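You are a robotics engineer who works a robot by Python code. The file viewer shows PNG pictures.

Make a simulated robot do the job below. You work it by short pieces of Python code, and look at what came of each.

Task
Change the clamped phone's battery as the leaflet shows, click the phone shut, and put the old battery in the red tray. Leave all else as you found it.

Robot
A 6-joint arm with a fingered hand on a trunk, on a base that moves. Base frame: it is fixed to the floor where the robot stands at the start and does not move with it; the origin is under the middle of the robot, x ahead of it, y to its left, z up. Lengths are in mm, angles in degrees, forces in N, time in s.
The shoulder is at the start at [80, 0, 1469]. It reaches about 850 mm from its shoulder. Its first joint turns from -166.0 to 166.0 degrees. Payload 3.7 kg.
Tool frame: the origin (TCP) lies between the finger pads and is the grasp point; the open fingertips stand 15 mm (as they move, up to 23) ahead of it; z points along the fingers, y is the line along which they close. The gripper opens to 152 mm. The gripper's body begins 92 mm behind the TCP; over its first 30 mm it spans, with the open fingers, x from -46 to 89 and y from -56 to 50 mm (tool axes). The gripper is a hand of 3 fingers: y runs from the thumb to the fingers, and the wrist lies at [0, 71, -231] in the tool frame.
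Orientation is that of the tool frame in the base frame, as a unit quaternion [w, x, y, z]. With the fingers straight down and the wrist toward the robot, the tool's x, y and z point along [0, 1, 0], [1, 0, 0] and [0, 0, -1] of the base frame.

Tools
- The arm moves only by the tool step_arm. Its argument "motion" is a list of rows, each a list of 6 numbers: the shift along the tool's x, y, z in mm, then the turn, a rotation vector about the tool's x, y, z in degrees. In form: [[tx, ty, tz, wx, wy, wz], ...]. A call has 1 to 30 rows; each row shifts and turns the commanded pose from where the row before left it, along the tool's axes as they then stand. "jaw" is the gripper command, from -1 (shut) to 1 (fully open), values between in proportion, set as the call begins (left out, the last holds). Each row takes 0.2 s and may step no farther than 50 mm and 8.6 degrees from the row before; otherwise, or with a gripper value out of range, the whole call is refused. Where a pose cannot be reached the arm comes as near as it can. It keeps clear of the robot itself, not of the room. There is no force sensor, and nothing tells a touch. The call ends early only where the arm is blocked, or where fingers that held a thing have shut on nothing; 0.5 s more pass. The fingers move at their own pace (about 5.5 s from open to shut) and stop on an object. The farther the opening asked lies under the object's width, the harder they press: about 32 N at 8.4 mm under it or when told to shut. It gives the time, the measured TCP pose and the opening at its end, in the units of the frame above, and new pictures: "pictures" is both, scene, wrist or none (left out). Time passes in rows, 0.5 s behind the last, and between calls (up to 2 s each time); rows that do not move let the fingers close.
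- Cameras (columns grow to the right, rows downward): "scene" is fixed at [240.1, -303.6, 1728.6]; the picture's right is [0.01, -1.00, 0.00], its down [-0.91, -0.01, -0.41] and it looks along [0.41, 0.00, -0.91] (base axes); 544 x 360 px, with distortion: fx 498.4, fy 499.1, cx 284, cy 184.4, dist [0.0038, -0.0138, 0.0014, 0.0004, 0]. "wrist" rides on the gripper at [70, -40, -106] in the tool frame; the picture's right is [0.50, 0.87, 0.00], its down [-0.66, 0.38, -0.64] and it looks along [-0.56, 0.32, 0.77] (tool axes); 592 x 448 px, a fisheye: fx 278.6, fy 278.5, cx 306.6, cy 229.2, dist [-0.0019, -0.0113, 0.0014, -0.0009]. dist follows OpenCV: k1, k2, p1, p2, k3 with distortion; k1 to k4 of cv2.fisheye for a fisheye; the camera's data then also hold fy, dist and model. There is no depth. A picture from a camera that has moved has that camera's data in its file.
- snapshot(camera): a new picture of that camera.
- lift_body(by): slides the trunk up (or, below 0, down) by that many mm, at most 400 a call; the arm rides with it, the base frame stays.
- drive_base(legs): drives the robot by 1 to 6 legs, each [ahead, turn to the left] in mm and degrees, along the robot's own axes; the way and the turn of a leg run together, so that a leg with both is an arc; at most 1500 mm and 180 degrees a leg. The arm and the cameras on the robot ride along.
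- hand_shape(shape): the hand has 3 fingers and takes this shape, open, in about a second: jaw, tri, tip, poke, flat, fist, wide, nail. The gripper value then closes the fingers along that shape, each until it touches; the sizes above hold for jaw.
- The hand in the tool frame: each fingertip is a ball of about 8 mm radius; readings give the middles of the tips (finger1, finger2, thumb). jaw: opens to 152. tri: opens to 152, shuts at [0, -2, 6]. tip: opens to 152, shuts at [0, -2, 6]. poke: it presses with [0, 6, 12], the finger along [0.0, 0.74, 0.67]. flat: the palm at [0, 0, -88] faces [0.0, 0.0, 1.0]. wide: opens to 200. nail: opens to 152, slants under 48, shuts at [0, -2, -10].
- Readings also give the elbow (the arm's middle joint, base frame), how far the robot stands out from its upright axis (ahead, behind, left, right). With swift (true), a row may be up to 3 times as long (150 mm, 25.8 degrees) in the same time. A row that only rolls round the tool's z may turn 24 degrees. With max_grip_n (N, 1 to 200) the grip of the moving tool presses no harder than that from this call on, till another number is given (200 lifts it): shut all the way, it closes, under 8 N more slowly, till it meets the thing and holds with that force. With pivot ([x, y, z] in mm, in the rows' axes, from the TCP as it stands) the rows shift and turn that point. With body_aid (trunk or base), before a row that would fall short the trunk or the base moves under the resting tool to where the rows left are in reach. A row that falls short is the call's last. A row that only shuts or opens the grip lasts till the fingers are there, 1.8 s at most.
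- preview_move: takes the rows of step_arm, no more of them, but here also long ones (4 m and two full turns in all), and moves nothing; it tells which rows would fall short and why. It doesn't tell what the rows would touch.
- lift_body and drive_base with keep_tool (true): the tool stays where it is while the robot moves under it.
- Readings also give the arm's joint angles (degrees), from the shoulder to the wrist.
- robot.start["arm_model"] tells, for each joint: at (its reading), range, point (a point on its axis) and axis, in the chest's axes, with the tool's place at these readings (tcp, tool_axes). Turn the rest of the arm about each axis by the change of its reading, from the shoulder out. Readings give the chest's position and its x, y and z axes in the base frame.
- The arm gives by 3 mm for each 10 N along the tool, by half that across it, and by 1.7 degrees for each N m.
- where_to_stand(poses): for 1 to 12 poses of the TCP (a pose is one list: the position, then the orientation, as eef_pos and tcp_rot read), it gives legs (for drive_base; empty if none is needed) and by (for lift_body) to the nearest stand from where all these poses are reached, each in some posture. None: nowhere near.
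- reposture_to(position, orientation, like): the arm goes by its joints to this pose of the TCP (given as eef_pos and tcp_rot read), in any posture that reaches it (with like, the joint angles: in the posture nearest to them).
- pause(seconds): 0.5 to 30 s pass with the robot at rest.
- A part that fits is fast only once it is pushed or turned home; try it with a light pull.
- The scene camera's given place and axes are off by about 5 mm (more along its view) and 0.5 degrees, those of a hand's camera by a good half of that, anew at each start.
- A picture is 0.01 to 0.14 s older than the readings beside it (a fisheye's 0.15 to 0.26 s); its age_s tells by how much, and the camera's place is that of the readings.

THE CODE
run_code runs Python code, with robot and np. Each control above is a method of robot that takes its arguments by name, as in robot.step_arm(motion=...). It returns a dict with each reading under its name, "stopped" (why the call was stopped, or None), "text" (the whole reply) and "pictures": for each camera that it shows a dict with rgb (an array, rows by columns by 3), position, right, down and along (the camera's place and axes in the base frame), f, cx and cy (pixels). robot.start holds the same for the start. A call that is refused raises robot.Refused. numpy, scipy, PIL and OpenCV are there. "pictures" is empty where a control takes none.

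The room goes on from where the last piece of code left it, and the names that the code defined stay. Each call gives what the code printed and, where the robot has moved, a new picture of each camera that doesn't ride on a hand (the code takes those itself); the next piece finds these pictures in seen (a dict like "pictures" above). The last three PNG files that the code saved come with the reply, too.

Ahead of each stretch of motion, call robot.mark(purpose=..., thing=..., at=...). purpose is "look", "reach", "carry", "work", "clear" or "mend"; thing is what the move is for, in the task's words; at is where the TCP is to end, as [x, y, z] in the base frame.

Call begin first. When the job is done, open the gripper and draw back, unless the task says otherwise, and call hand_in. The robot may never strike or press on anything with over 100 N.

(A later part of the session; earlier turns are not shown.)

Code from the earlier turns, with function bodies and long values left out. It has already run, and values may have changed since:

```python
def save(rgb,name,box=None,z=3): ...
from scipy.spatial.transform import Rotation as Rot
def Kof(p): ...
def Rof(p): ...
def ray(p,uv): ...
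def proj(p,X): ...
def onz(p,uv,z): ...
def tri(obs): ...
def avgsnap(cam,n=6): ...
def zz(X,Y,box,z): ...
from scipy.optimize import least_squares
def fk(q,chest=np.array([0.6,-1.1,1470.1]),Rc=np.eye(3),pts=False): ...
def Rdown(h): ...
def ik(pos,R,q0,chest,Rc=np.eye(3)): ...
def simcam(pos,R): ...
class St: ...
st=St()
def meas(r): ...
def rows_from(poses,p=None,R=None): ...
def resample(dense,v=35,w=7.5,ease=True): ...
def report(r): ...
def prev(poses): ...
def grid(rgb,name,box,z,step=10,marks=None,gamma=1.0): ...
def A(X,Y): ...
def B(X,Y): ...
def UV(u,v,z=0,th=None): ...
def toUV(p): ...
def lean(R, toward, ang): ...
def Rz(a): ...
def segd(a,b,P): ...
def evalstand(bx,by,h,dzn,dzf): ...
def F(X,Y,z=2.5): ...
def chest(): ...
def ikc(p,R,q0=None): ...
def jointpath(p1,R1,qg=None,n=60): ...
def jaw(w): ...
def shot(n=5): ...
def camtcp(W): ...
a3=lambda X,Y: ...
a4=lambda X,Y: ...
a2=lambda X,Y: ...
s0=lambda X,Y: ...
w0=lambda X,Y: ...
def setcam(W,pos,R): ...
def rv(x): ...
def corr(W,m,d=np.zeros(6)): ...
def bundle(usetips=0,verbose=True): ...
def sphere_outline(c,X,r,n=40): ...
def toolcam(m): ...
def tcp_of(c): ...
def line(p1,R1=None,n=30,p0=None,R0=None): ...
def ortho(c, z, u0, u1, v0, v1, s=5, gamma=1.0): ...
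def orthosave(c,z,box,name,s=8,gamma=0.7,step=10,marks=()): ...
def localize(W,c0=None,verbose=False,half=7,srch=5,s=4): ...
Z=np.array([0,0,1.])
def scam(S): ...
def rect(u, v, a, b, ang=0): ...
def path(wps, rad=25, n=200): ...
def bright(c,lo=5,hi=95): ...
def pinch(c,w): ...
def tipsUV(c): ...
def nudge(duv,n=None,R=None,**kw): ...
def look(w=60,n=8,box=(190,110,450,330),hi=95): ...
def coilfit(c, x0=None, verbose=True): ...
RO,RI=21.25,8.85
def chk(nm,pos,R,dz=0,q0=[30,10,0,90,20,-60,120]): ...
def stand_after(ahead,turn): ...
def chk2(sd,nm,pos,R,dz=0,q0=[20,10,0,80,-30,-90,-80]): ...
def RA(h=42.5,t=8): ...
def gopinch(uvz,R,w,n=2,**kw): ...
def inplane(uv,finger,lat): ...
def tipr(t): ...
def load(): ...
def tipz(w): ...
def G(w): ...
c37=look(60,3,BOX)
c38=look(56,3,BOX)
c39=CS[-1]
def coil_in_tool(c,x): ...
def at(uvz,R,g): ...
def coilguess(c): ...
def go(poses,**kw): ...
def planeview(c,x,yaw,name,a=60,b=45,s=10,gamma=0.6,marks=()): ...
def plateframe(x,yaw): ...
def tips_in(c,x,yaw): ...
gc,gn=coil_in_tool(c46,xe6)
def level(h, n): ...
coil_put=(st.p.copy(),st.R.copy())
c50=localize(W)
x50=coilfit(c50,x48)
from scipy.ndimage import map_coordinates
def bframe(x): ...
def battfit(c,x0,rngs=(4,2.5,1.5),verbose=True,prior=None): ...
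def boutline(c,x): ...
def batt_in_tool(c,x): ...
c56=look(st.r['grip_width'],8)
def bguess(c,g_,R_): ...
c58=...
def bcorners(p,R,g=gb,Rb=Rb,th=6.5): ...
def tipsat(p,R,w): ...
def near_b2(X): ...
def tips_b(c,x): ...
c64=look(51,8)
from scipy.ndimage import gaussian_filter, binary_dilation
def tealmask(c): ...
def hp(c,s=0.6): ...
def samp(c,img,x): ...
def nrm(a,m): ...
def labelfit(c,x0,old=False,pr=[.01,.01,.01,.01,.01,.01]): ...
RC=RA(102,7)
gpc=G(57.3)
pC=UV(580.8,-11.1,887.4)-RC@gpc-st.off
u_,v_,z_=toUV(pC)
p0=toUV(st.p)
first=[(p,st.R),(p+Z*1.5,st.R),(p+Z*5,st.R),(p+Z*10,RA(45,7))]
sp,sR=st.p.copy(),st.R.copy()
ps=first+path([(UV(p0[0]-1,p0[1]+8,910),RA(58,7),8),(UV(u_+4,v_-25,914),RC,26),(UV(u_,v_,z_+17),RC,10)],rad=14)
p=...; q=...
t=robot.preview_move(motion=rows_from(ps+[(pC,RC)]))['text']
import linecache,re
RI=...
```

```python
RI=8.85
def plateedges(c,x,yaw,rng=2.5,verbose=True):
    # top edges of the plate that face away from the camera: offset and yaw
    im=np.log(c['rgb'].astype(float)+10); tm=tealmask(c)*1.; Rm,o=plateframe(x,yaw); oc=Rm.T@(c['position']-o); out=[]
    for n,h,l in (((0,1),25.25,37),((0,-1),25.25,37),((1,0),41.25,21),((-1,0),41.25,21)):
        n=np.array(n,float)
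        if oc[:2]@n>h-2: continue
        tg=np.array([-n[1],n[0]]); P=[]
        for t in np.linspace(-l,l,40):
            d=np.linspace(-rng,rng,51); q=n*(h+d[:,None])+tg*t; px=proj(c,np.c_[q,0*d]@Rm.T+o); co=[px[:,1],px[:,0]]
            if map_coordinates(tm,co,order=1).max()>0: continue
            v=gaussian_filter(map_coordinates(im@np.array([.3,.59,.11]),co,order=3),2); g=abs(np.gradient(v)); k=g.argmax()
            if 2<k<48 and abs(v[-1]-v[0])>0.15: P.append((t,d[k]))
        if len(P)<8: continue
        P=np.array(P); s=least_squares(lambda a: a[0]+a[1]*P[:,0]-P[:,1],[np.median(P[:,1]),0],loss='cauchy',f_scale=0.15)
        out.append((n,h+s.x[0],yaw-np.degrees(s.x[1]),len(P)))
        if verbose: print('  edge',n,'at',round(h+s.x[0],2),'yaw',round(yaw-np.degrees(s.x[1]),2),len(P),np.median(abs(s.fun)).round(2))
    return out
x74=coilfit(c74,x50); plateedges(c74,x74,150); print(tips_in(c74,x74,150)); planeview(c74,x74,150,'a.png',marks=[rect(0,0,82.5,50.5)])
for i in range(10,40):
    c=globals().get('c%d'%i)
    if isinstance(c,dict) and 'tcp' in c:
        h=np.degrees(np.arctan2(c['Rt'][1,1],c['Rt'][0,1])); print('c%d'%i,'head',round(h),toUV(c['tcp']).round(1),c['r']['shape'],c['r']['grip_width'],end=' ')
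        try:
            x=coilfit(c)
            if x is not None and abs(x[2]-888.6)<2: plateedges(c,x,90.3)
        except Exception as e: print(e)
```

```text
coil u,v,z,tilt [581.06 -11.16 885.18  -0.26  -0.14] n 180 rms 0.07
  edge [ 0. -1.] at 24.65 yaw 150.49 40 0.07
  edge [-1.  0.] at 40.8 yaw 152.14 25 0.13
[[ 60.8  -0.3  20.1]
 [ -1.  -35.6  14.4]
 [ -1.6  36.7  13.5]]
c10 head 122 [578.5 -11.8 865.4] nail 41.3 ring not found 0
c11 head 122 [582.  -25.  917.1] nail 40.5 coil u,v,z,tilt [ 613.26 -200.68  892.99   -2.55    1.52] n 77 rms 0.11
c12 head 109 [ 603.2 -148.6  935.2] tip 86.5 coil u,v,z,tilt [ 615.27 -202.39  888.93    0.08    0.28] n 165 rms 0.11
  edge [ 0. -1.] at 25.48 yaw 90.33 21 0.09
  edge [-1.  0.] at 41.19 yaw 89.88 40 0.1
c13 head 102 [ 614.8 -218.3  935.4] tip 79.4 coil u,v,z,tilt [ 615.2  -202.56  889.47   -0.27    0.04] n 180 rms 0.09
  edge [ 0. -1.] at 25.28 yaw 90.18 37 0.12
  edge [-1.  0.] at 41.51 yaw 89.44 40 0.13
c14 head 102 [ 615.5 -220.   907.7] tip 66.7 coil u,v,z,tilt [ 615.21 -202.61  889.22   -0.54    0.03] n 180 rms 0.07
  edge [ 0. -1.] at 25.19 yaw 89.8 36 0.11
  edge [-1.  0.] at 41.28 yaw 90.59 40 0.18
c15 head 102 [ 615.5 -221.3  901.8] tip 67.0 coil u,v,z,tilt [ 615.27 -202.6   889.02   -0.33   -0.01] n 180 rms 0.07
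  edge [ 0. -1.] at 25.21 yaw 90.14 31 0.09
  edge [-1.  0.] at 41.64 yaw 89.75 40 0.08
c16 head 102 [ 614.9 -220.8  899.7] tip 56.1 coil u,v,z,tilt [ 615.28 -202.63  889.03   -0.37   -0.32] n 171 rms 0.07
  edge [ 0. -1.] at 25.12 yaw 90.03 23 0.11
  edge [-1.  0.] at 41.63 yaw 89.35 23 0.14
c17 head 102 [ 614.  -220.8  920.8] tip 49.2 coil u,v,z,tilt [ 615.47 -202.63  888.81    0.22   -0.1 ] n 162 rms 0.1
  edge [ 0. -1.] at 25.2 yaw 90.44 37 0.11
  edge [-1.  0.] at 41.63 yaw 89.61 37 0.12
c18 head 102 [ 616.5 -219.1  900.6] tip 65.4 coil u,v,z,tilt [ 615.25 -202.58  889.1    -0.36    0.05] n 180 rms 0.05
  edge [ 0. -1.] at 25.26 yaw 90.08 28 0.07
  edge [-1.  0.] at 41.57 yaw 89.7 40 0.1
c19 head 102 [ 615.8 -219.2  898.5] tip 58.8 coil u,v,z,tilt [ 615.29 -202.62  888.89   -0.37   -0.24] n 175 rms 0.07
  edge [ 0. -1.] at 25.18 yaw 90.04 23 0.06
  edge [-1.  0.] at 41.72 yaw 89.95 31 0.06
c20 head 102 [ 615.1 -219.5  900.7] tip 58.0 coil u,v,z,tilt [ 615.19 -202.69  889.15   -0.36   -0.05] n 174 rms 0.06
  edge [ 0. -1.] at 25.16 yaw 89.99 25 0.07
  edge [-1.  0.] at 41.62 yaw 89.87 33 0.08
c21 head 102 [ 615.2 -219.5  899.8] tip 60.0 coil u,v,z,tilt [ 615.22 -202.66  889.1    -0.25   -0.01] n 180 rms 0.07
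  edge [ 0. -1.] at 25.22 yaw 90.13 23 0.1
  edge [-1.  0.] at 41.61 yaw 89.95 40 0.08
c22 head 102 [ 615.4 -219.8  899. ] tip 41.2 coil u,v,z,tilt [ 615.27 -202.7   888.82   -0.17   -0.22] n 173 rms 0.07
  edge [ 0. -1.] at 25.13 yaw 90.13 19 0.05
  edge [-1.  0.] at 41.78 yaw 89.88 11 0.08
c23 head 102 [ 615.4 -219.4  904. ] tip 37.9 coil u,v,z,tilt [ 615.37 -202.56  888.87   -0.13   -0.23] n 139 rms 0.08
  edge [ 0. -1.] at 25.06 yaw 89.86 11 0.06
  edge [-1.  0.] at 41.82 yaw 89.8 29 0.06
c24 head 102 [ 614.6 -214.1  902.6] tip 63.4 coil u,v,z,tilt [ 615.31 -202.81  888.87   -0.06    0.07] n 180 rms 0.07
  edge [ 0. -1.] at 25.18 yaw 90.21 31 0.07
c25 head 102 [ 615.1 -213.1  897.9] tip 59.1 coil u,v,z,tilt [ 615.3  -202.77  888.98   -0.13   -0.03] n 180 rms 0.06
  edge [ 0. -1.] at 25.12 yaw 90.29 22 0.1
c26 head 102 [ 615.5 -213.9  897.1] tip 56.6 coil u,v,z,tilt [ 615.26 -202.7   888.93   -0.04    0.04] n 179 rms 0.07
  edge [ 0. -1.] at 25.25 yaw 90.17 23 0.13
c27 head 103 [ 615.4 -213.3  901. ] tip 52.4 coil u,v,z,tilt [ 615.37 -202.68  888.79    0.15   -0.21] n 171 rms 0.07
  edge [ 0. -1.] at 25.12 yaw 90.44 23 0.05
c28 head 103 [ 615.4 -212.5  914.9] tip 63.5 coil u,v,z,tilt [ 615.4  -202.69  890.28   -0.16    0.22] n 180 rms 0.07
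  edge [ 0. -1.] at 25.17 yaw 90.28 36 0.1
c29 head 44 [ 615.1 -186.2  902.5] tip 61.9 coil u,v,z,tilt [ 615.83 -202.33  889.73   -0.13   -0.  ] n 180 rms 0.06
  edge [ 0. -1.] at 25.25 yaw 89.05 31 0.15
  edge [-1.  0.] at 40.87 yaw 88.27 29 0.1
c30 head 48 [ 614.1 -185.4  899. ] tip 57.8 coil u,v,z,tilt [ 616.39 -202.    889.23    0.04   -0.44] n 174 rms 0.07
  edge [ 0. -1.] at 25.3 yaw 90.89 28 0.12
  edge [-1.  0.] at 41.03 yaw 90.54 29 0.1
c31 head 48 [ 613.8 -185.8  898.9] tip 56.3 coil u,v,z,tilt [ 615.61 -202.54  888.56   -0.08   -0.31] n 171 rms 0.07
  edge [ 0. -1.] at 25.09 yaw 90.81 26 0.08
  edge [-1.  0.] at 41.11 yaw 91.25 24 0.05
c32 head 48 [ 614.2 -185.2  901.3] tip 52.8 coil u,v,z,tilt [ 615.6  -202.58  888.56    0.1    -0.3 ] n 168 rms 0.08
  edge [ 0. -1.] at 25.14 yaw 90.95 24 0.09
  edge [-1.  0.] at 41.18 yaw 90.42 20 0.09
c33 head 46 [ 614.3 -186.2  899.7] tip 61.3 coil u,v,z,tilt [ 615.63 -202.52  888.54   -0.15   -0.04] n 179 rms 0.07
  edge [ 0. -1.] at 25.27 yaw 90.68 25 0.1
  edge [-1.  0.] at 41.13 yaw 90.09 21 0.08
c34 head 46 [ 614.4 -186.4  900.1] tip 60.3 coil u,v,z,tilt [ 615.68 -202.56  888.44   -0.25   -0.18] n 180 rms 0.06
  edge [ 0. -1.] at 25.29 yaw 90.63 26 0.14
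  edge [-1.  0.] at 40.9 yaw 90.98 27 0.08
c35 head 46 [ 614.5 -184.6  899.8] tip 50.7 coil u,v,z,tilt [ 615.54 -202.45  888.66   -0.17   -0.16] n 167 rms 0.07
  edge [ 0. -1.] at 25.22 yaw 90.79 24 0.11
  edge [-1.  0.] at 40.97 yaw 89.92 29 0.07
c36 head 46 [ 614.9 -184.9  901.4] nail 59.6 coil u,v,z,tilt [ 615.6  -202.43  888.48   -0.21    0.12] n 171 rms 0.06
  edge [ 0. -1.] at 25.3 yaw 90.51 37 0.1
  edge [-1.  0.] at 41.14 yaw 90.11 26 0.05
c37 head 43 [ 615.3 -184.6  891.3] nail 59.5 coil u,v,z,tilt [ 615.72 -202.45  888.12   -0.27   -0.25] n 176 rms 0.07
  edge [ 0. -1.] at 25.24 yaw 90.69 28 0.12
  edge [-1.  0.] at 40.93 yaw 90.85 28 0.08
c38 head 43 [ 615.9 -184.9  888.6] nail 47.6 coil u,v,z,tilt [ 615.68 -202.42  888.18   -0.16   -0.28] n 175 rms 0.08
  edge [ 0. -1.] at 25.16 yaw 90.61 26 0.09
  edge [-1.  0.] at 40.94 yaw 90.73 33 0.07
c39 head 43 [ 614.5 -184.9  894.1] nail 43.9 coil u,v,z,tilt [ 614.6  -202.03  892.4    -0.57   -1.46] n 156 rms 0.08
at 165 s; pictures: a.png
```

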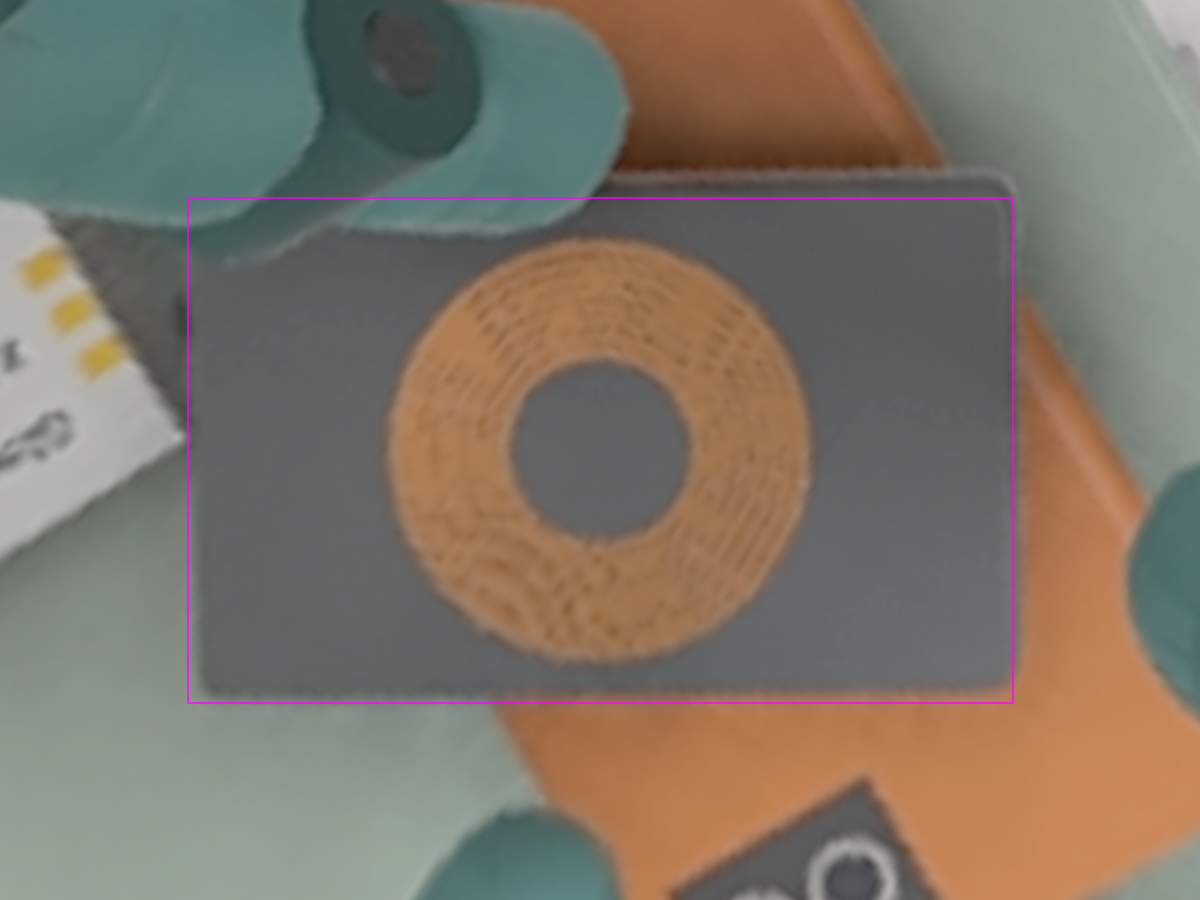

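```python
x38=coilfit(c38); print(tips_in(c38,x38,90.6), tips_in(c39,coilfit(c39),90.6))
RC=RA(102.5,7)
pn=st.p+st.R@gpc+UV(0.2,0.35,-17.0)-RC@gpc
go(line(pn,RC,5)[1:])
W=shot(8); c75=localize(W); x75=coilfit(c75,x74); plateedges(c75,x75,150.6); print(tips_in(c75,x75,150.6),coil_in_tool(c75,x75)); grid(c75['rgb'],'a.png',(170,110,430,310),5,20,gamma=0.6)
```

```text
coil u,v,z,tilt [ 615.68 -202.42  888.18   -0.16   -0.28] n 175 rms 0.08
coil u,v,z,tilt [ 614.6  -202.03  892.4    -0.57   -1.46] n 156 rms 0.08
[[ 40.1  -0.1  14.7]
 [ -0.5 -30.7   3.9]
 [ -1.3  31.5   1.6]] [[ 24.7  -0.2  22. ]
 [ -1.  -32.1   5. ]
 [ -1.5  30.3   3.1]]
t 166.1 stop None | pos [552.4 119.  887.3] err [-0.1  1.6  1.3] roterr(base) [-0.17 -0.12 -0.07] w 66.3 tips [[35.7, 21.9, 3.8], [-35.7, 21.7, 1.7], [-0.4, -41.4, 2.7]] q [-11.7, 4.8, 0.0, 90.0, -35.7, -106.9, -85.0] chest [194.3, 14.0, 1469.7]
chest tilt [0.0001, 0.0, 1.0]
landmarks 18 median px 0.27 corr [-0.82 -2.16  0.4  -0.18  0.09 -0.06]
true tcp [553.26 116.66 886.65] uv [565.42  -0.92 886.65] off [ 0.8  -0.73  0.67] roff [-0.28  0.13 -0.25]
coil u,v,z,tilt [581.29 -10.98 885.23  -0.43  -0.23] n 180 rms 0.07
  edge [ 0. -1.] at 24.55 yaw 150.2 28 0.1
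  edge [-1.  0.] at 40.5 yaw 151.79 35 0.15
[[ 60.7  -2.3   3.2]
 [ -1.1 -37.5  -2.8]
 [ -1.6  34.8  -3.8]] (array([-15.85, -10.14,  -0.88]), array([ 0.11,  0.06, -0.99]))
at 166 s; pictures: scene, a.png
```

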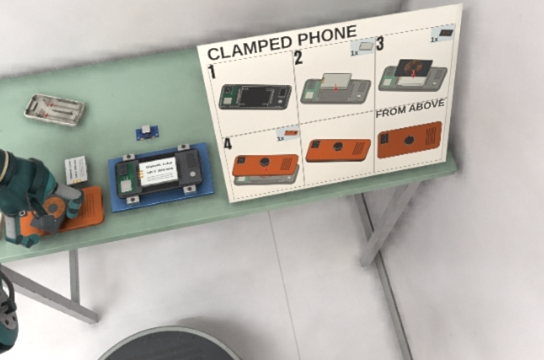

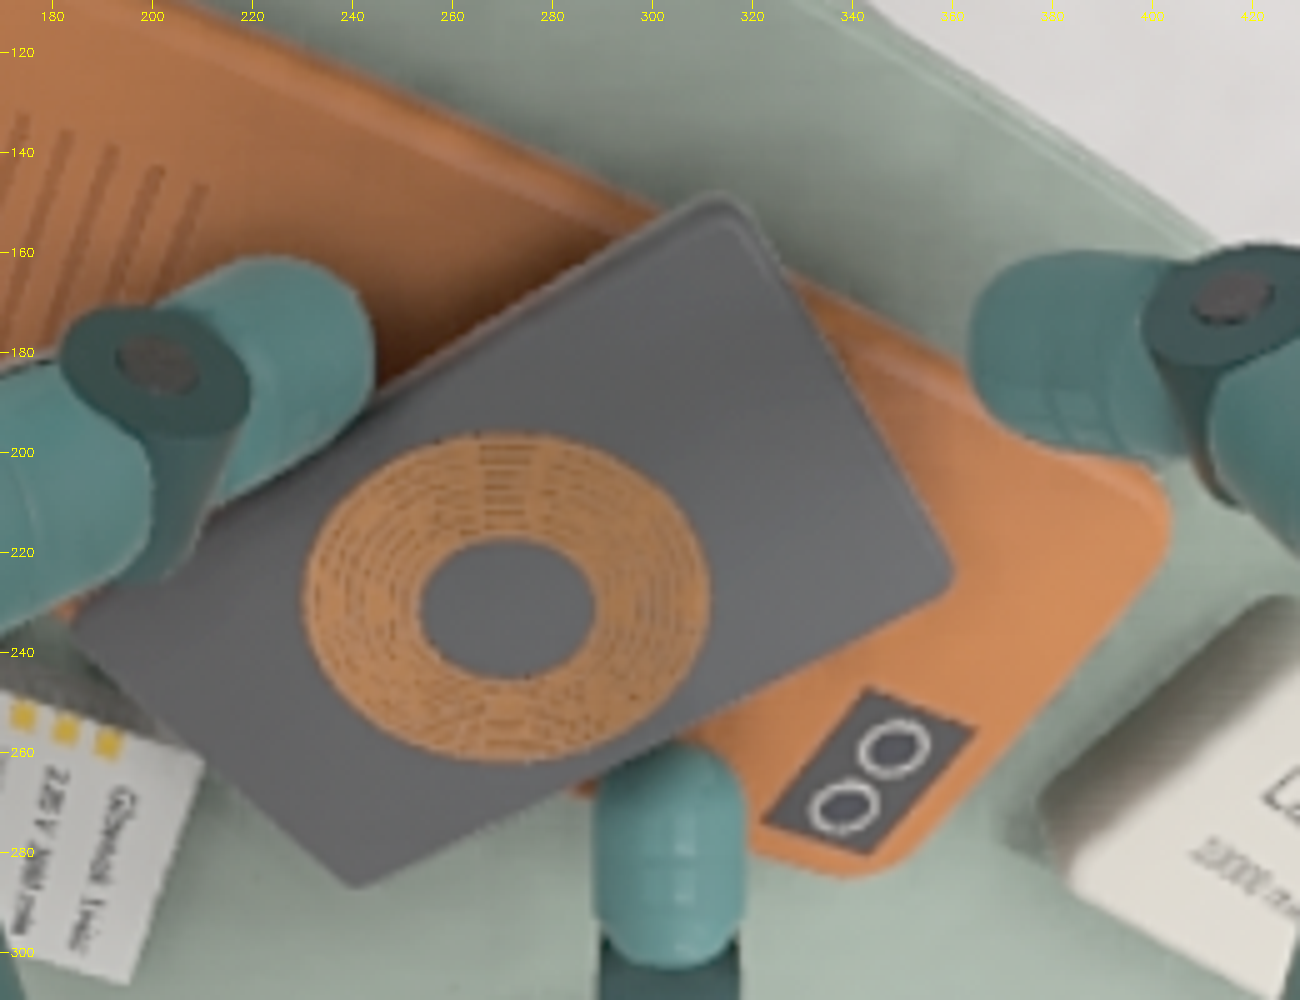

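```python
p=st.p+UV(-0.35,-0.65,-0.9)
go([(p,st.R)]*6,jaw=jaw(46),max_grip_n=7)
W=shot(8); c76=localize(W); x76=coilfit(c76,x75); plateedges(c76,x76,150.6); print(tips_in(c76,x76,150.6),coil_in_tool(c76,x76)); grid(c76['rgb'],'a.png',(170,110,430,310),5,20,gamma=0.6)
```

```text
t 167.5 stop None | pos [553.2 117.7 885.2] err [0.9 1.  0.1] roterr(base) [-0.17 -0.12 -0.07] w 51.1 tips [[25.0, 13.6, -7.5], [-31.6, 18.2, -3.6], [-0.4, -37.6, -3.7]] q [-11.6, 4.5, 0.0, 90.1, -35.7, -106.7, -85.0] chest [194.3, 13.9, 1469.7]
chest tilt [0.0, 0.0, 1.0]
landmarks 17 median px 0.36 corr [-0.4  -2.37  0.68 -0.07 -0.03 -0.1 ]
true tcp [552.13 114.94 884.99] uv [563.96  -2.36 884.99] off [-0.13 -1.73 -0.09] roff [-0.17 -0.04 -0.17]
coil u,v,z,tilt [580.32 -11.35 888.87   0.78  -0.03] n 180 rms 0.07
  edge [ 0. -1.] at 24.58 yaw 150.75 27 0.08
  edge [-1.  0.] at 40.35 yaw 151.75 35 0.12
[[ 46.1   0.7   6.7]
 [ -0.1 -31.2  -3. ]
 [ -0.6  32.7  -2. ]] (array([-15.78,  -8.79,  -6.1 ]), array([ 0.11,  0.04, -0.99]))
at 168 s; pictures: scene, a.png
```

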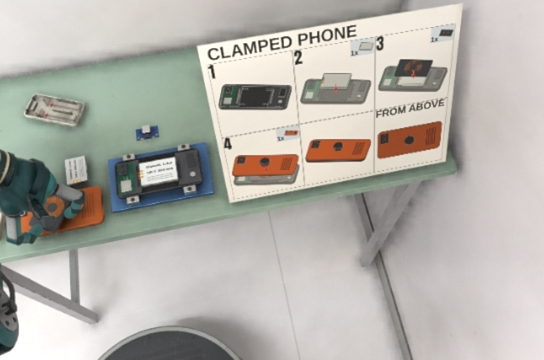

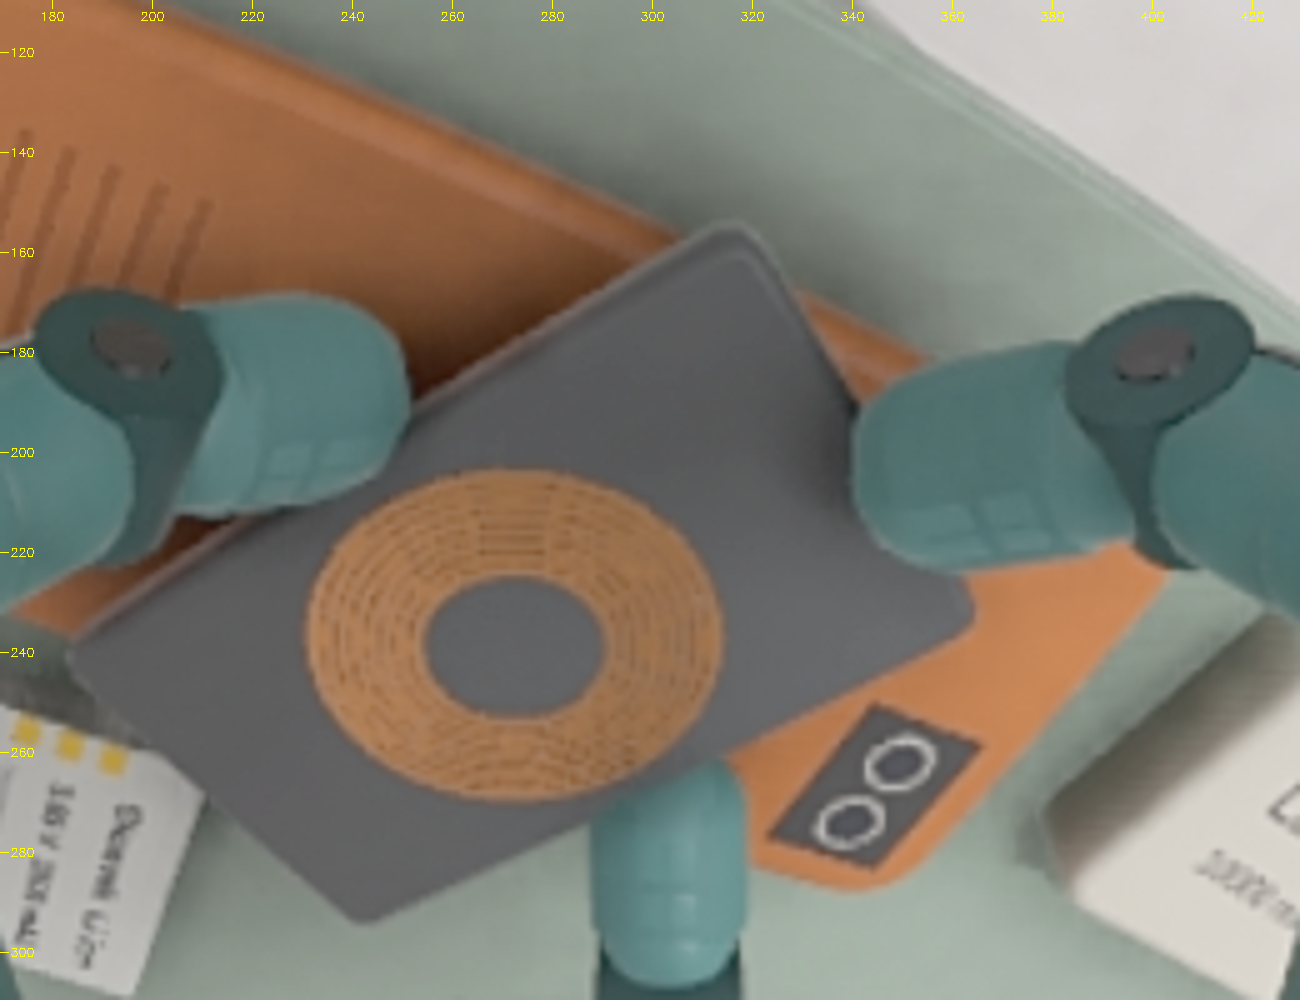

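```python
Rm_,o_=plateframe(x76,150.75); gC=c76['Rt'].T@(o_-c76['tcp']); RCp=c76['Rt'].T@Rm_
XS=np.array([615.7,-202.44,888.15,-0.2,-0.27]); YS=90.65
Rt_,ot_=plateframe(XS,YS); RD=Rt_@RCp.T; print(np.degrees(Rot.from_matrix(RD@RA(42.5,7).T).as_rotvec()).round(2))
st.off=np.array([1.3,-0.8,-1.0]); pD=ot_-RD@gC-st.off; u_,v_,z_=toUV(pD); print(u_,v_,z_)
def cguess(c):
    x=bguess(c,gC,RCp); return x[:5],x[5]
p0=toUV(st.p)
ps=path([(UV(p0[0],p0[1]-3,903),st.R,6),(UV(580,-70,908),RA(88,7),20),(UV(u_-2,v_+10,903),Rz(7)@RD,20),(pD+Z*11,RD,5)],rad=12)
q=st.r['joint angles']
for i,(p,R) in enumerate(ps):
    q,e=ikc(p,R,q); print(i,q.round(),round(e,1),tipsat(p,R,57).round().tolist())
t=robot.preview_move(motion=rows_from(ps+[(pD,RD)]))['text']; print(t)
if t.startswith('every'):
    robot.mark(purpose='carry',thing='coil plate',at=(pD+Z*4).round(1).tolist())
    go(ps); W=shot(8); c77=localize(W); save(W['rgb'],'b.png',None,2.0); grid(c77['rgb'],'a.png',(170,110,430,310),5,20,gamma=0.55)
    xg,yg=cguess(c77); x77=coilfit(c77,xg); plateedges(c77,x77,yg); print(xg.round(2),yg,tips_in(c77,x77,yg),coil_in_tool(c77,x77),tipsUV(c77).round(1))
```

```text
[-0.75  0.42 -0.27]
614.2005591859986 -182.7600248351486 885.0881966196661
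0 [ -11.    4.    0.   91.  -36. -107.  -86.] 0.0 [[533.0, 16.0, 896.0], [596.0, 17.0, 890.0], [565.0, -38.0, 890.0]]
1 [ -11.    4.    0.   92.  -36. -108.  -87.] 0.0 [[533.0, 15.0, 902.0], [596.0, 16.0, 895.0], [565.0, -39.0, 895.0]]
2 [ -10.    4.    0.   94.  -36. -109.  -88.] 0.0 [[534.0, 12.0, 909.0], [597.0, 12.0, 903.0], [566.0, -43.0, 903.0]]
3 [  -7.    5.    0.   94.  -36. -110.  -88.] 0.0 [[539.0, -3.0, 913.0], [602.0, -6.0, 906.0], [567.0, -59.0, 906.0]]
4 [  -3.    6.    0.   93.  -36. -110.  -88.] 0.0 [[545.0, -19.0, 914.0], [607.0, -27.0, 907.0], [569.0, -77.0, 907.0]]
5 [   0.    7.    0.   92.  -36. -110.  -88.] 0.0 [[551.0, -36.0, 916.0], [612.0, -48.0, 909.0], [570.0, -96.0, 909.0]]
6 [   4.    9.    0.   90.  -36. -111.  -86.] 0.0 [[558.0, -52.0, 916.0], [618.0, -70.0, 909.0], [572.0, -113.0, 909.0]]
7 [   8.   11.    0.   87.  -35. -112.  -82.] 0.0 [[567.0, -67.0, 915.0], [625.0, -93.0, 908.0], [574.0, -130.0, 908.0]]
8 [  11.   13.    0.   83.  -35. -113.  -79.] 0.0 [[577.0, -83.0, 914.0], [631.0, -115.0, 907.0], [575.0, -146.0, 908.0]]
9 [  14.   16.    0.   79.  -33. -114.  -75.] 0.0 [[586.0, -100.0, 913.0], [636.0, -138.0, 906.0], [578.0, -162.0, 907.0]]
10 [  17.   18.    0.   75.  -32. -114.  -70.] 0.0 [[596.0, -117.0, 912.0], [641.0, -161.0, 906.0], [580.0, -177.0, 906.0]]
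11 [  20.   21.    0.   70.  -31. -115.  -66.] 0.0 [[605.0, -133.0, 911.0], [645.0, -181.0, 904.0], [583.0, -192.0, 905.0]]
12 [  22.   23.    0.   67.  -29. -115.  -62.] 0.0 [[610.0, -141.0, 908.0], [646.0, -193.0, 902.0], [583.0, -198.0, 902.0]]
13 [  23.   24.    0.   65.  -28. -115.  -60.] 0.0 [[613.0, -145.0, 905.0], [646.0, -199.0, 899.0], [583.0, -200.0, 900.0]]
14 [  23.   24.    0.   64.  -27. -115.  -58.] 0.0 [[614.0, -147.0, 904.0], [646.0, -201.0, 898.0], [583.0, -201.0, 898.0]]
every row is in reach
fingertips at the last pose, as now bent (base frame): [[634.0, -23.0, 896.0], [674.0, -61.0, 886.0], [612.0, -75.0, 886.0]]
t 171.0 stop None | pos [639.2 -49.2 897.9] err [0.4 1.9 1.8] roterr(base) [ 0.02  0.28 -0.07] w 50.7 tips [[25.0, 13.6, -7.5], [-31.7, 18.5, -3.9], [-0.5, -36.1, -2.9]] q [23.0, 24.4, 0.0, 63.7, -27.2, -115.2, -58.3] chest [194.4, 13.7, 1469.7]
chest tilt [0.0001, -0.0001, 1.0]
landmarks 25 median px 0.25 corr [-0.76 -0.54 -0.27  0.09 -0.08  0.04]
true tcp [639.67 -50.81 896.04] uv [ 615.13 -182.69  896.04] off [ 0.89  0.26 -0.05] roff [ 0.33  0.22 -0.03]
coil u,v,z,tilt [ 616.29 -201.17  900.44   -0.47    1.74] n 180 rms 0.07
  edge [ 0. -1.] at 24.44 yaw 89.91 26 0.09
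  edge [-1.  0.] at 41.15 yaw 89.79 40 0.16
[ 615.52 -201.35  899.98    0.17   -0.13] 90.62105206487348 [[ 45.8   1.5   6.7]
 [ -0.3 -30.9  -2.1]
 [  0.1  32.   -4.3]] (array([-15.97,  -8.01,  -6.54]), array([ 0.1 ,  0.08, -0.99])) [[ 614.4 -155.3  906.8]
 [ 647.1 -201.1  897.4]
 [ 584.2 -201.5  897.1]]
at 171 s; pictures: scene, b.png, a.png
```

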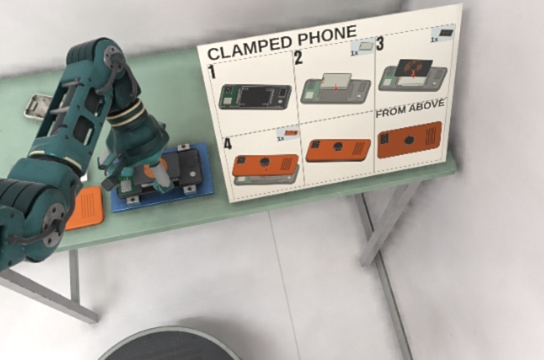

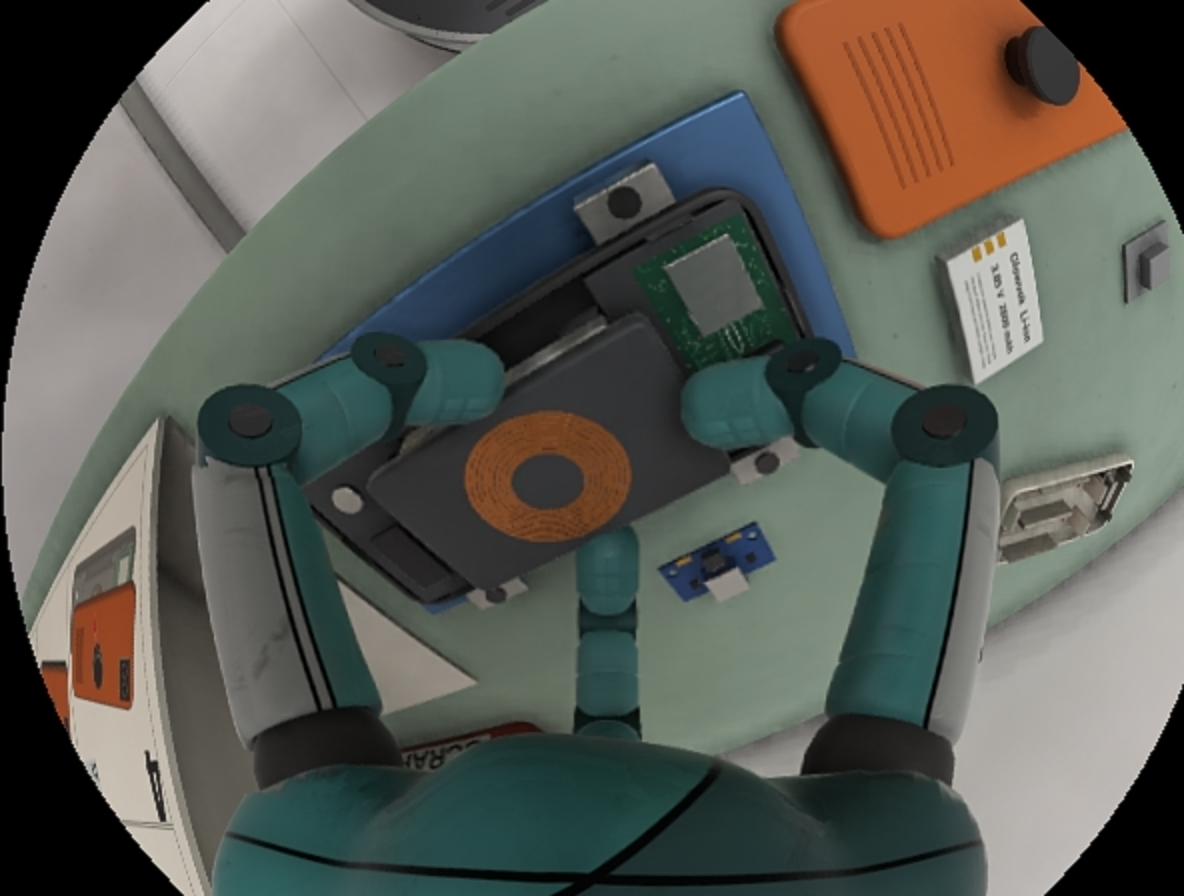

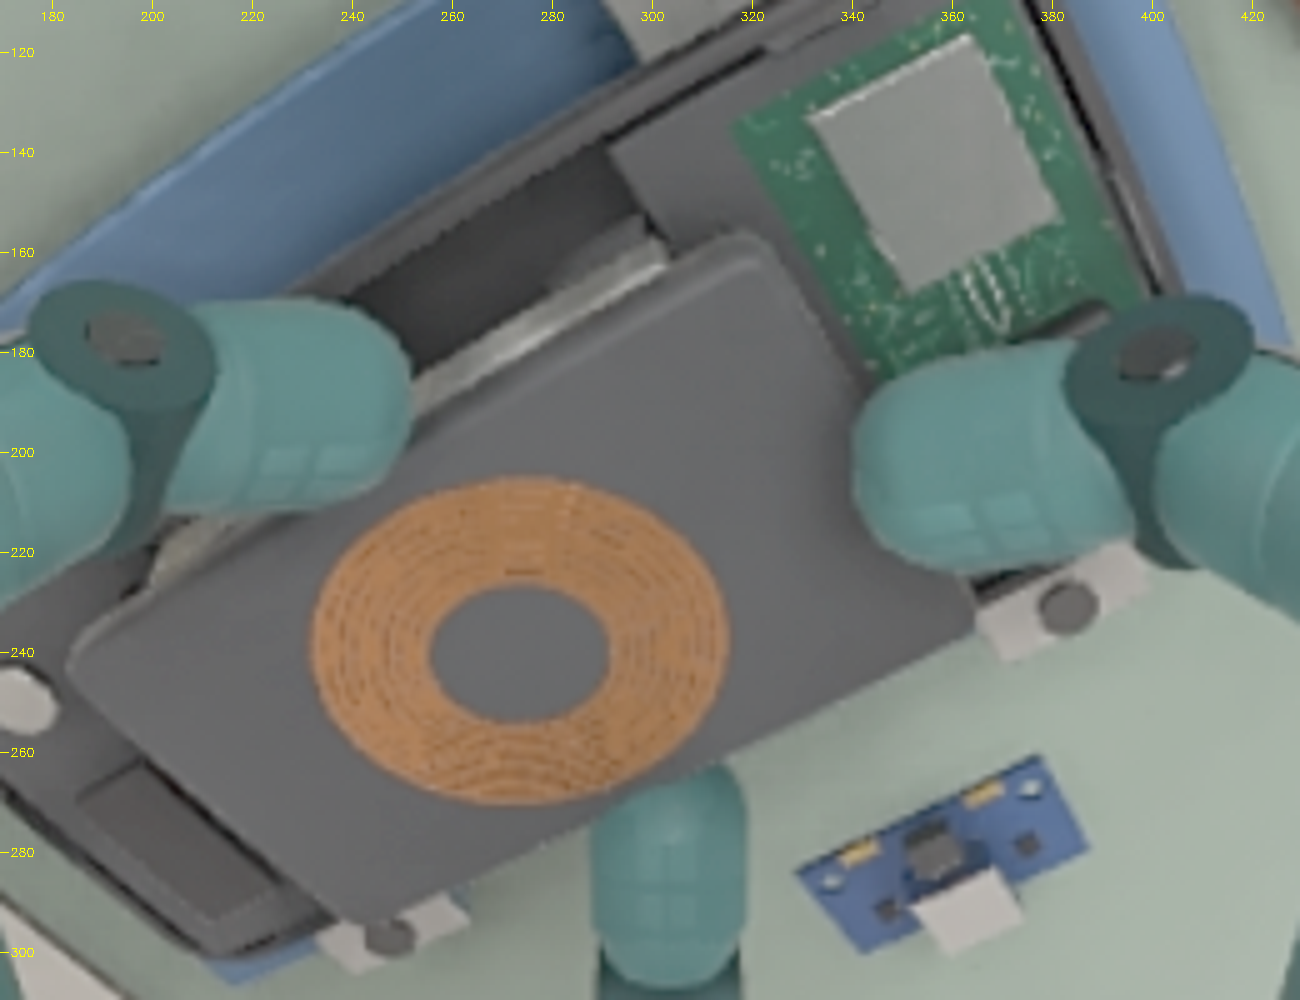

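```python
Rm_,o_=plateframe(x77,89.9); gC=c77['Rt'].T@(o_-c77['tcp']); RCp=c77['Rt'].T@Rm_
R=Rz(0.5)@st.R; p=st.p+st.R@gC+UV(-0.3,-0.9,-5.0)-R@gC
go(line(p,R,3)[1:])
def cl(nm='a.png'):
    W=shot(8); c=localize(W); grid(c['rgb'],nm,(170,110,430,310),5,20,gamma=0.55)
    xg,yg=cguess(c); x=coilfit(c,xg); plateedges(c,x,yg); print('carried yaw',round(yg,2),'tips',tips_in(c,x,yg).tolist(),tipsUV(c).round(1).tolist()); return c,x
c78,x78=cl()
```

```text
t 171.9 stop None | pos [640.  -50.6 890.4] err [ 1.5  1.5 -0.7] roterr(base) [0.28 0.26 0.09] w 49.9 tips [[25.0, 13.6, -7.5], [-31.7, 18.5, -3.9], [-0.5, -36.1, -2.9]] q [23.0, 24.7, 0.0, 62.0, -27.3, -113.6, -58.2] chest [194.4, 13.9, 1469.7]
chest tilt [0.0001, 0.0, 1.0]
landmarks 30 median px 0.34 corr [-0.58 -0.77 -0.05  0.13 -0.16  0.03]
true tcp [640.8  -51.6  891.27] uv [ 616.07 -183.7   891.27] off [2.29 0.46 0.18] roff [0.37 0.2  0.08]
coil u,v,z,tilt [ 617.55 -202.09  895.64   -0.82    1.77] n 180 rms 0.07
  edge [ 0. -1.] at 24.91 yaw 89.78 23 0.31
  edge [-1.  0.] at 40.99 yaw 90.7 40 0.1
carried yaw 90.5 tips [[45.7, 2.3, 7.0], [0.1, -30.8, -2.1], [-0.4, 32.1, -4.3]] [[615.1, -156.3, 902.1], [648.2, -201.8, 892.6], [585.3, -202.8, 892.4]]
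at 172 s; pictures: scene, a.png
```

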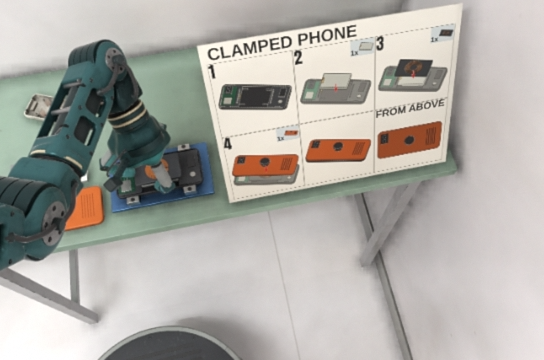

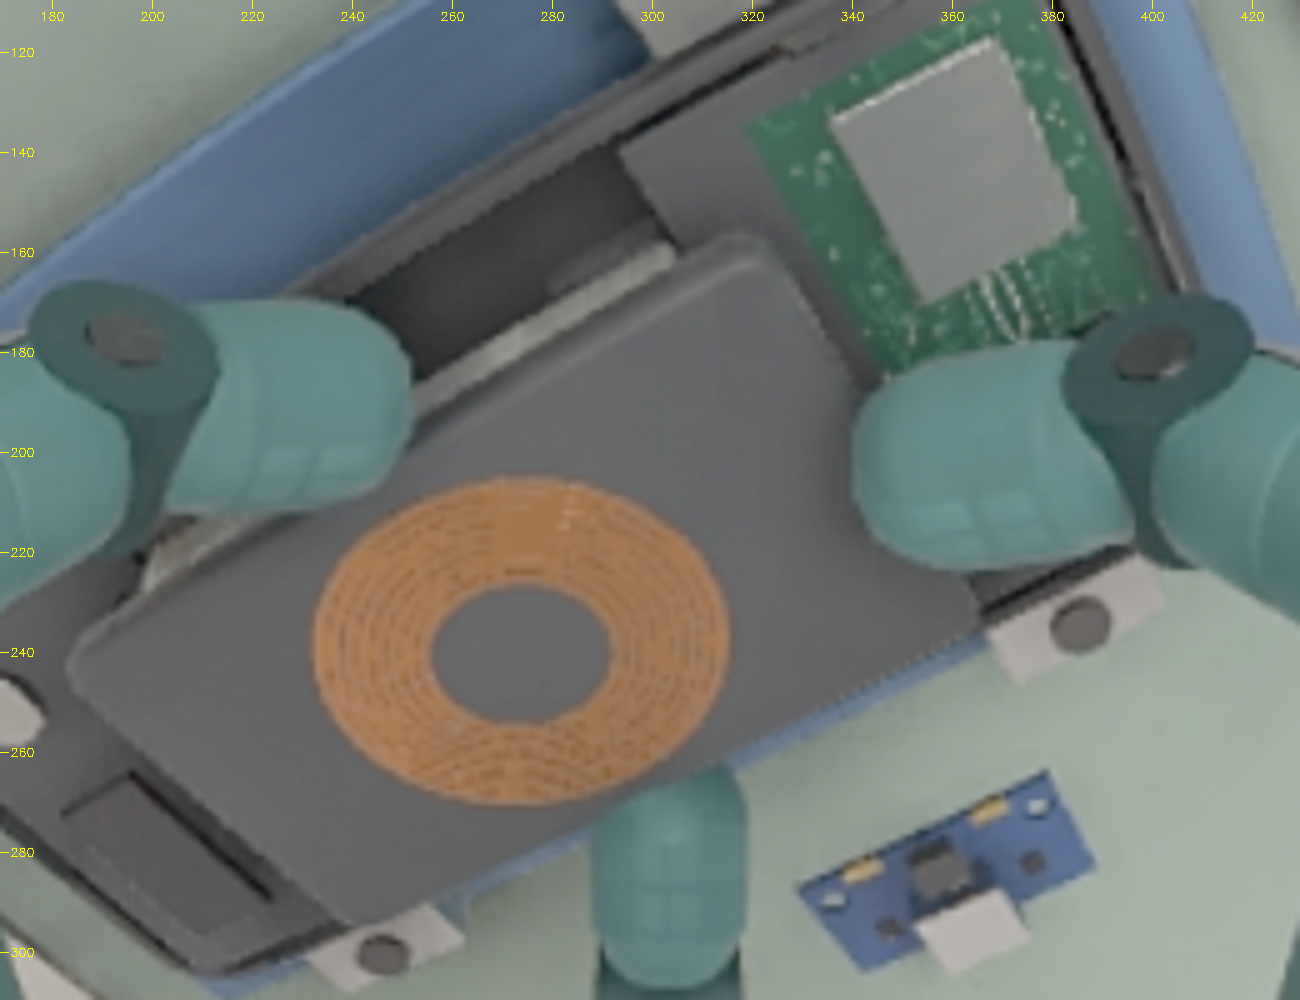

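```python
nudge((-0.9,-0.15,-2.3),n=1)
c79,x79=cl()
```

```text
t 172.6 stop None | pos [638.4 -51.5 889.9] err [0.7 0.9 1.1] roterr(base) [0.18 0.3  0.1 ] w 50.1 tips [[25.0, 13.6, -7.5], [-31.7, 18.5, -3.9], [-0.5, -36.1, -2.9]] q [23.1, 24.5, 0.0, 61.8, -27.2, -113.3, -58.1] chest [194.3, 13.9, 1469.7]
chest tilt [0.0, 0.0, 1.0]
landmarks 30 median px 0.32 corr [-1.12 -1.48 -0.8   0.04 -0.11  0.12]
true tcp [639.03 -51.94 888.7 ] uv [ 614.27 -183.67  888.7 ] off [ 1.36  0.45 -0.09] roff [0.34 0.23 0.08]
coil u,v,z,tilt [ 615.8  -202.17  893.1    -0.57    1.8 ] n 180 rms 0.07
  edge [ 0. -1.] at 25.1 yaw 90.21 23 0.07
  edge [-1.  0.] at 40.95 yaw 90.56 40 0.08
carried yaw 90.51 tips [[45.8, 2.3, 6.8], [0.2, -30.7, -2.1], [-0.3, 32.1, -4.3]] [[613.3, -156.3, 899.5], [646.4, -201.7, 890.0], [583.5, -202.8, 889.8]]
at 173 s; pictures: scene, a.png
```

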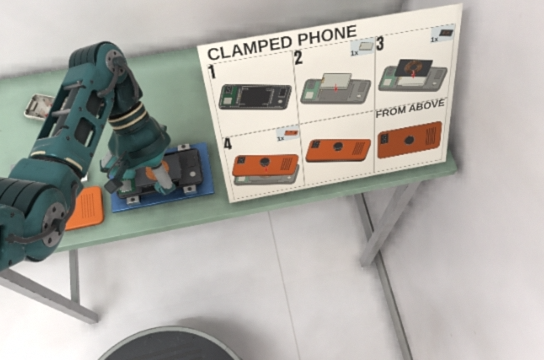

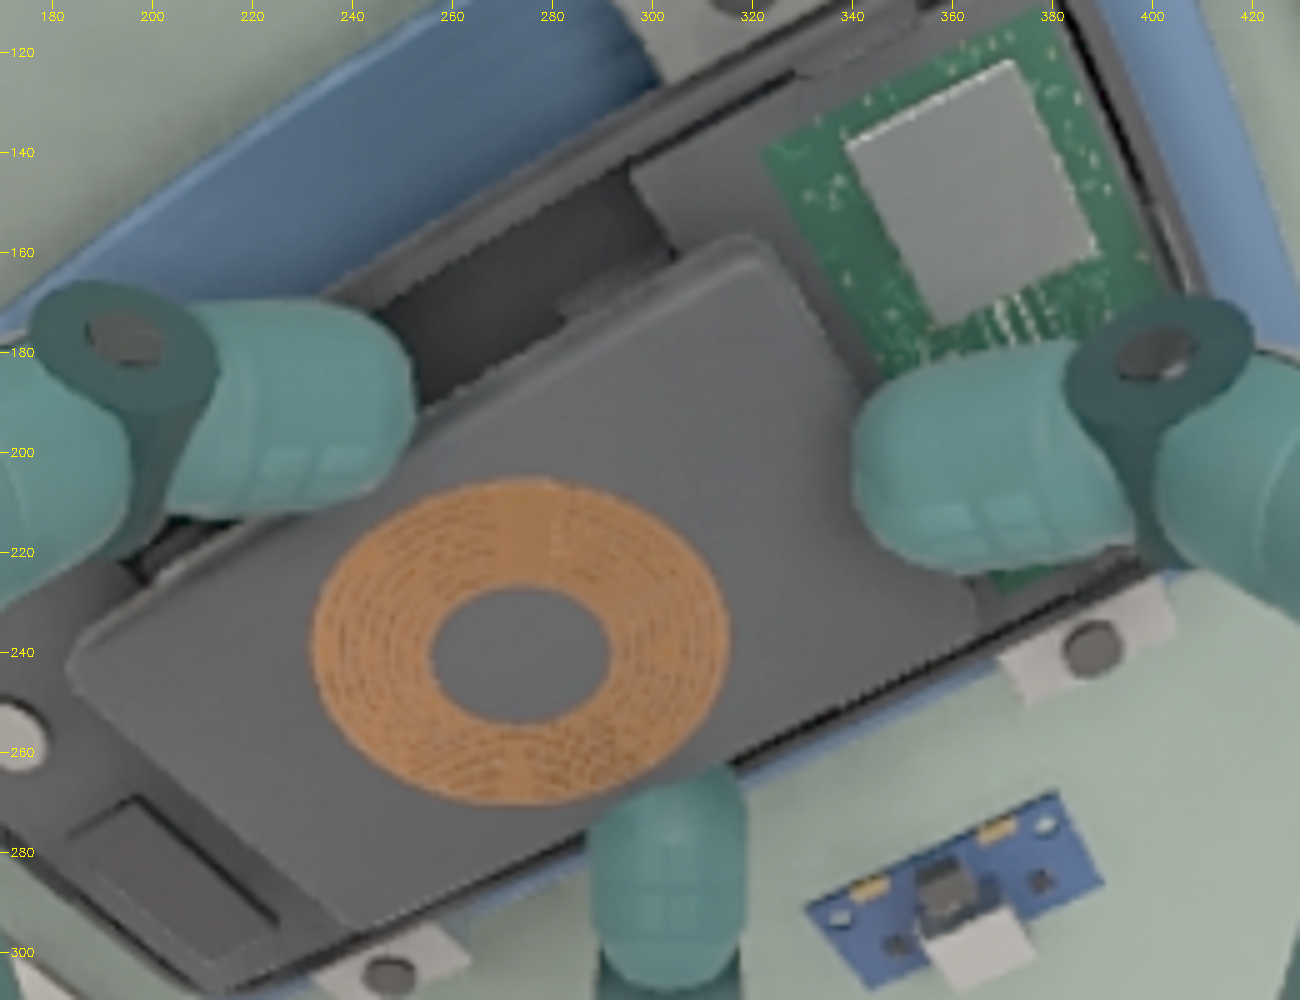

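```python
p=st.p.copy()
go([(p+Z*d,st.R) for d in (1.2,3,5,6.8)],jaw=jaw(63))
W=shot(8); c80=localize(W); grid(c80['rgb'],'a.png',(170,110,430,310),5,20,gamma=0.55)
x80=coilfit(c80,XS+np.array([0,0,1.5,0,0])); plateedges(c80,x80,90.5); print(tips_in(c80,x80,90.5).tolist(),tipsUV(c80).round(1).tolist())
grid(c37['rgb'],'b.png',(170,110,430,310),5,20,gamma=0.55)
```

```text
t 173.9 stop None | pos [637.6 -52.4 898.1] err [-0.1 -0.   2.5] roterr(base) [-0.05 -0.21 -0.08] w 65.1 tips [[35.6, 20.2, 0.4], [-34.0, 19.7, 4.9], [0.1, -42.2, 2.4]] q [23.2, 23.8, 0.0, 64.9, -27.7, -115.1, -59.0] chest [192.4, 14.3, 1470.5]
chest tilt [-0.0012, 0.0002, 1.0]
landmarks 30 median px 0.26 corr [ 0.37 -0.25 -0.31  0.15 -0.02  0.15]
true tcp [638.16 -53.08 897.81] uv [ 613.18 -184.61  897.81] off [ 0.5  -0.7   2.22] roff [ 0.17 -0.23 -0.03]
coil u,v,z,tilt [ 614.66 -202.34  890.22   -1.12   -1.84] n 180 rms 0.07
  edge [ 0. -1.] at 25.45 yaw 89.9 28 0.08
  edge [-1.  0.] at 40.98 yaw 89.74 35 0.12
[[58.2, 1.3, 13.0], [-1.1, -32.8, -0.7], [-3.1, 37.8, 4.2]] [[612.4, -143.9, 902.0], [647.4, -203.1, 890.5], [576.8, -205.7, 893.3]]
at 174 s; pictures: scene, a.png, b.png
```

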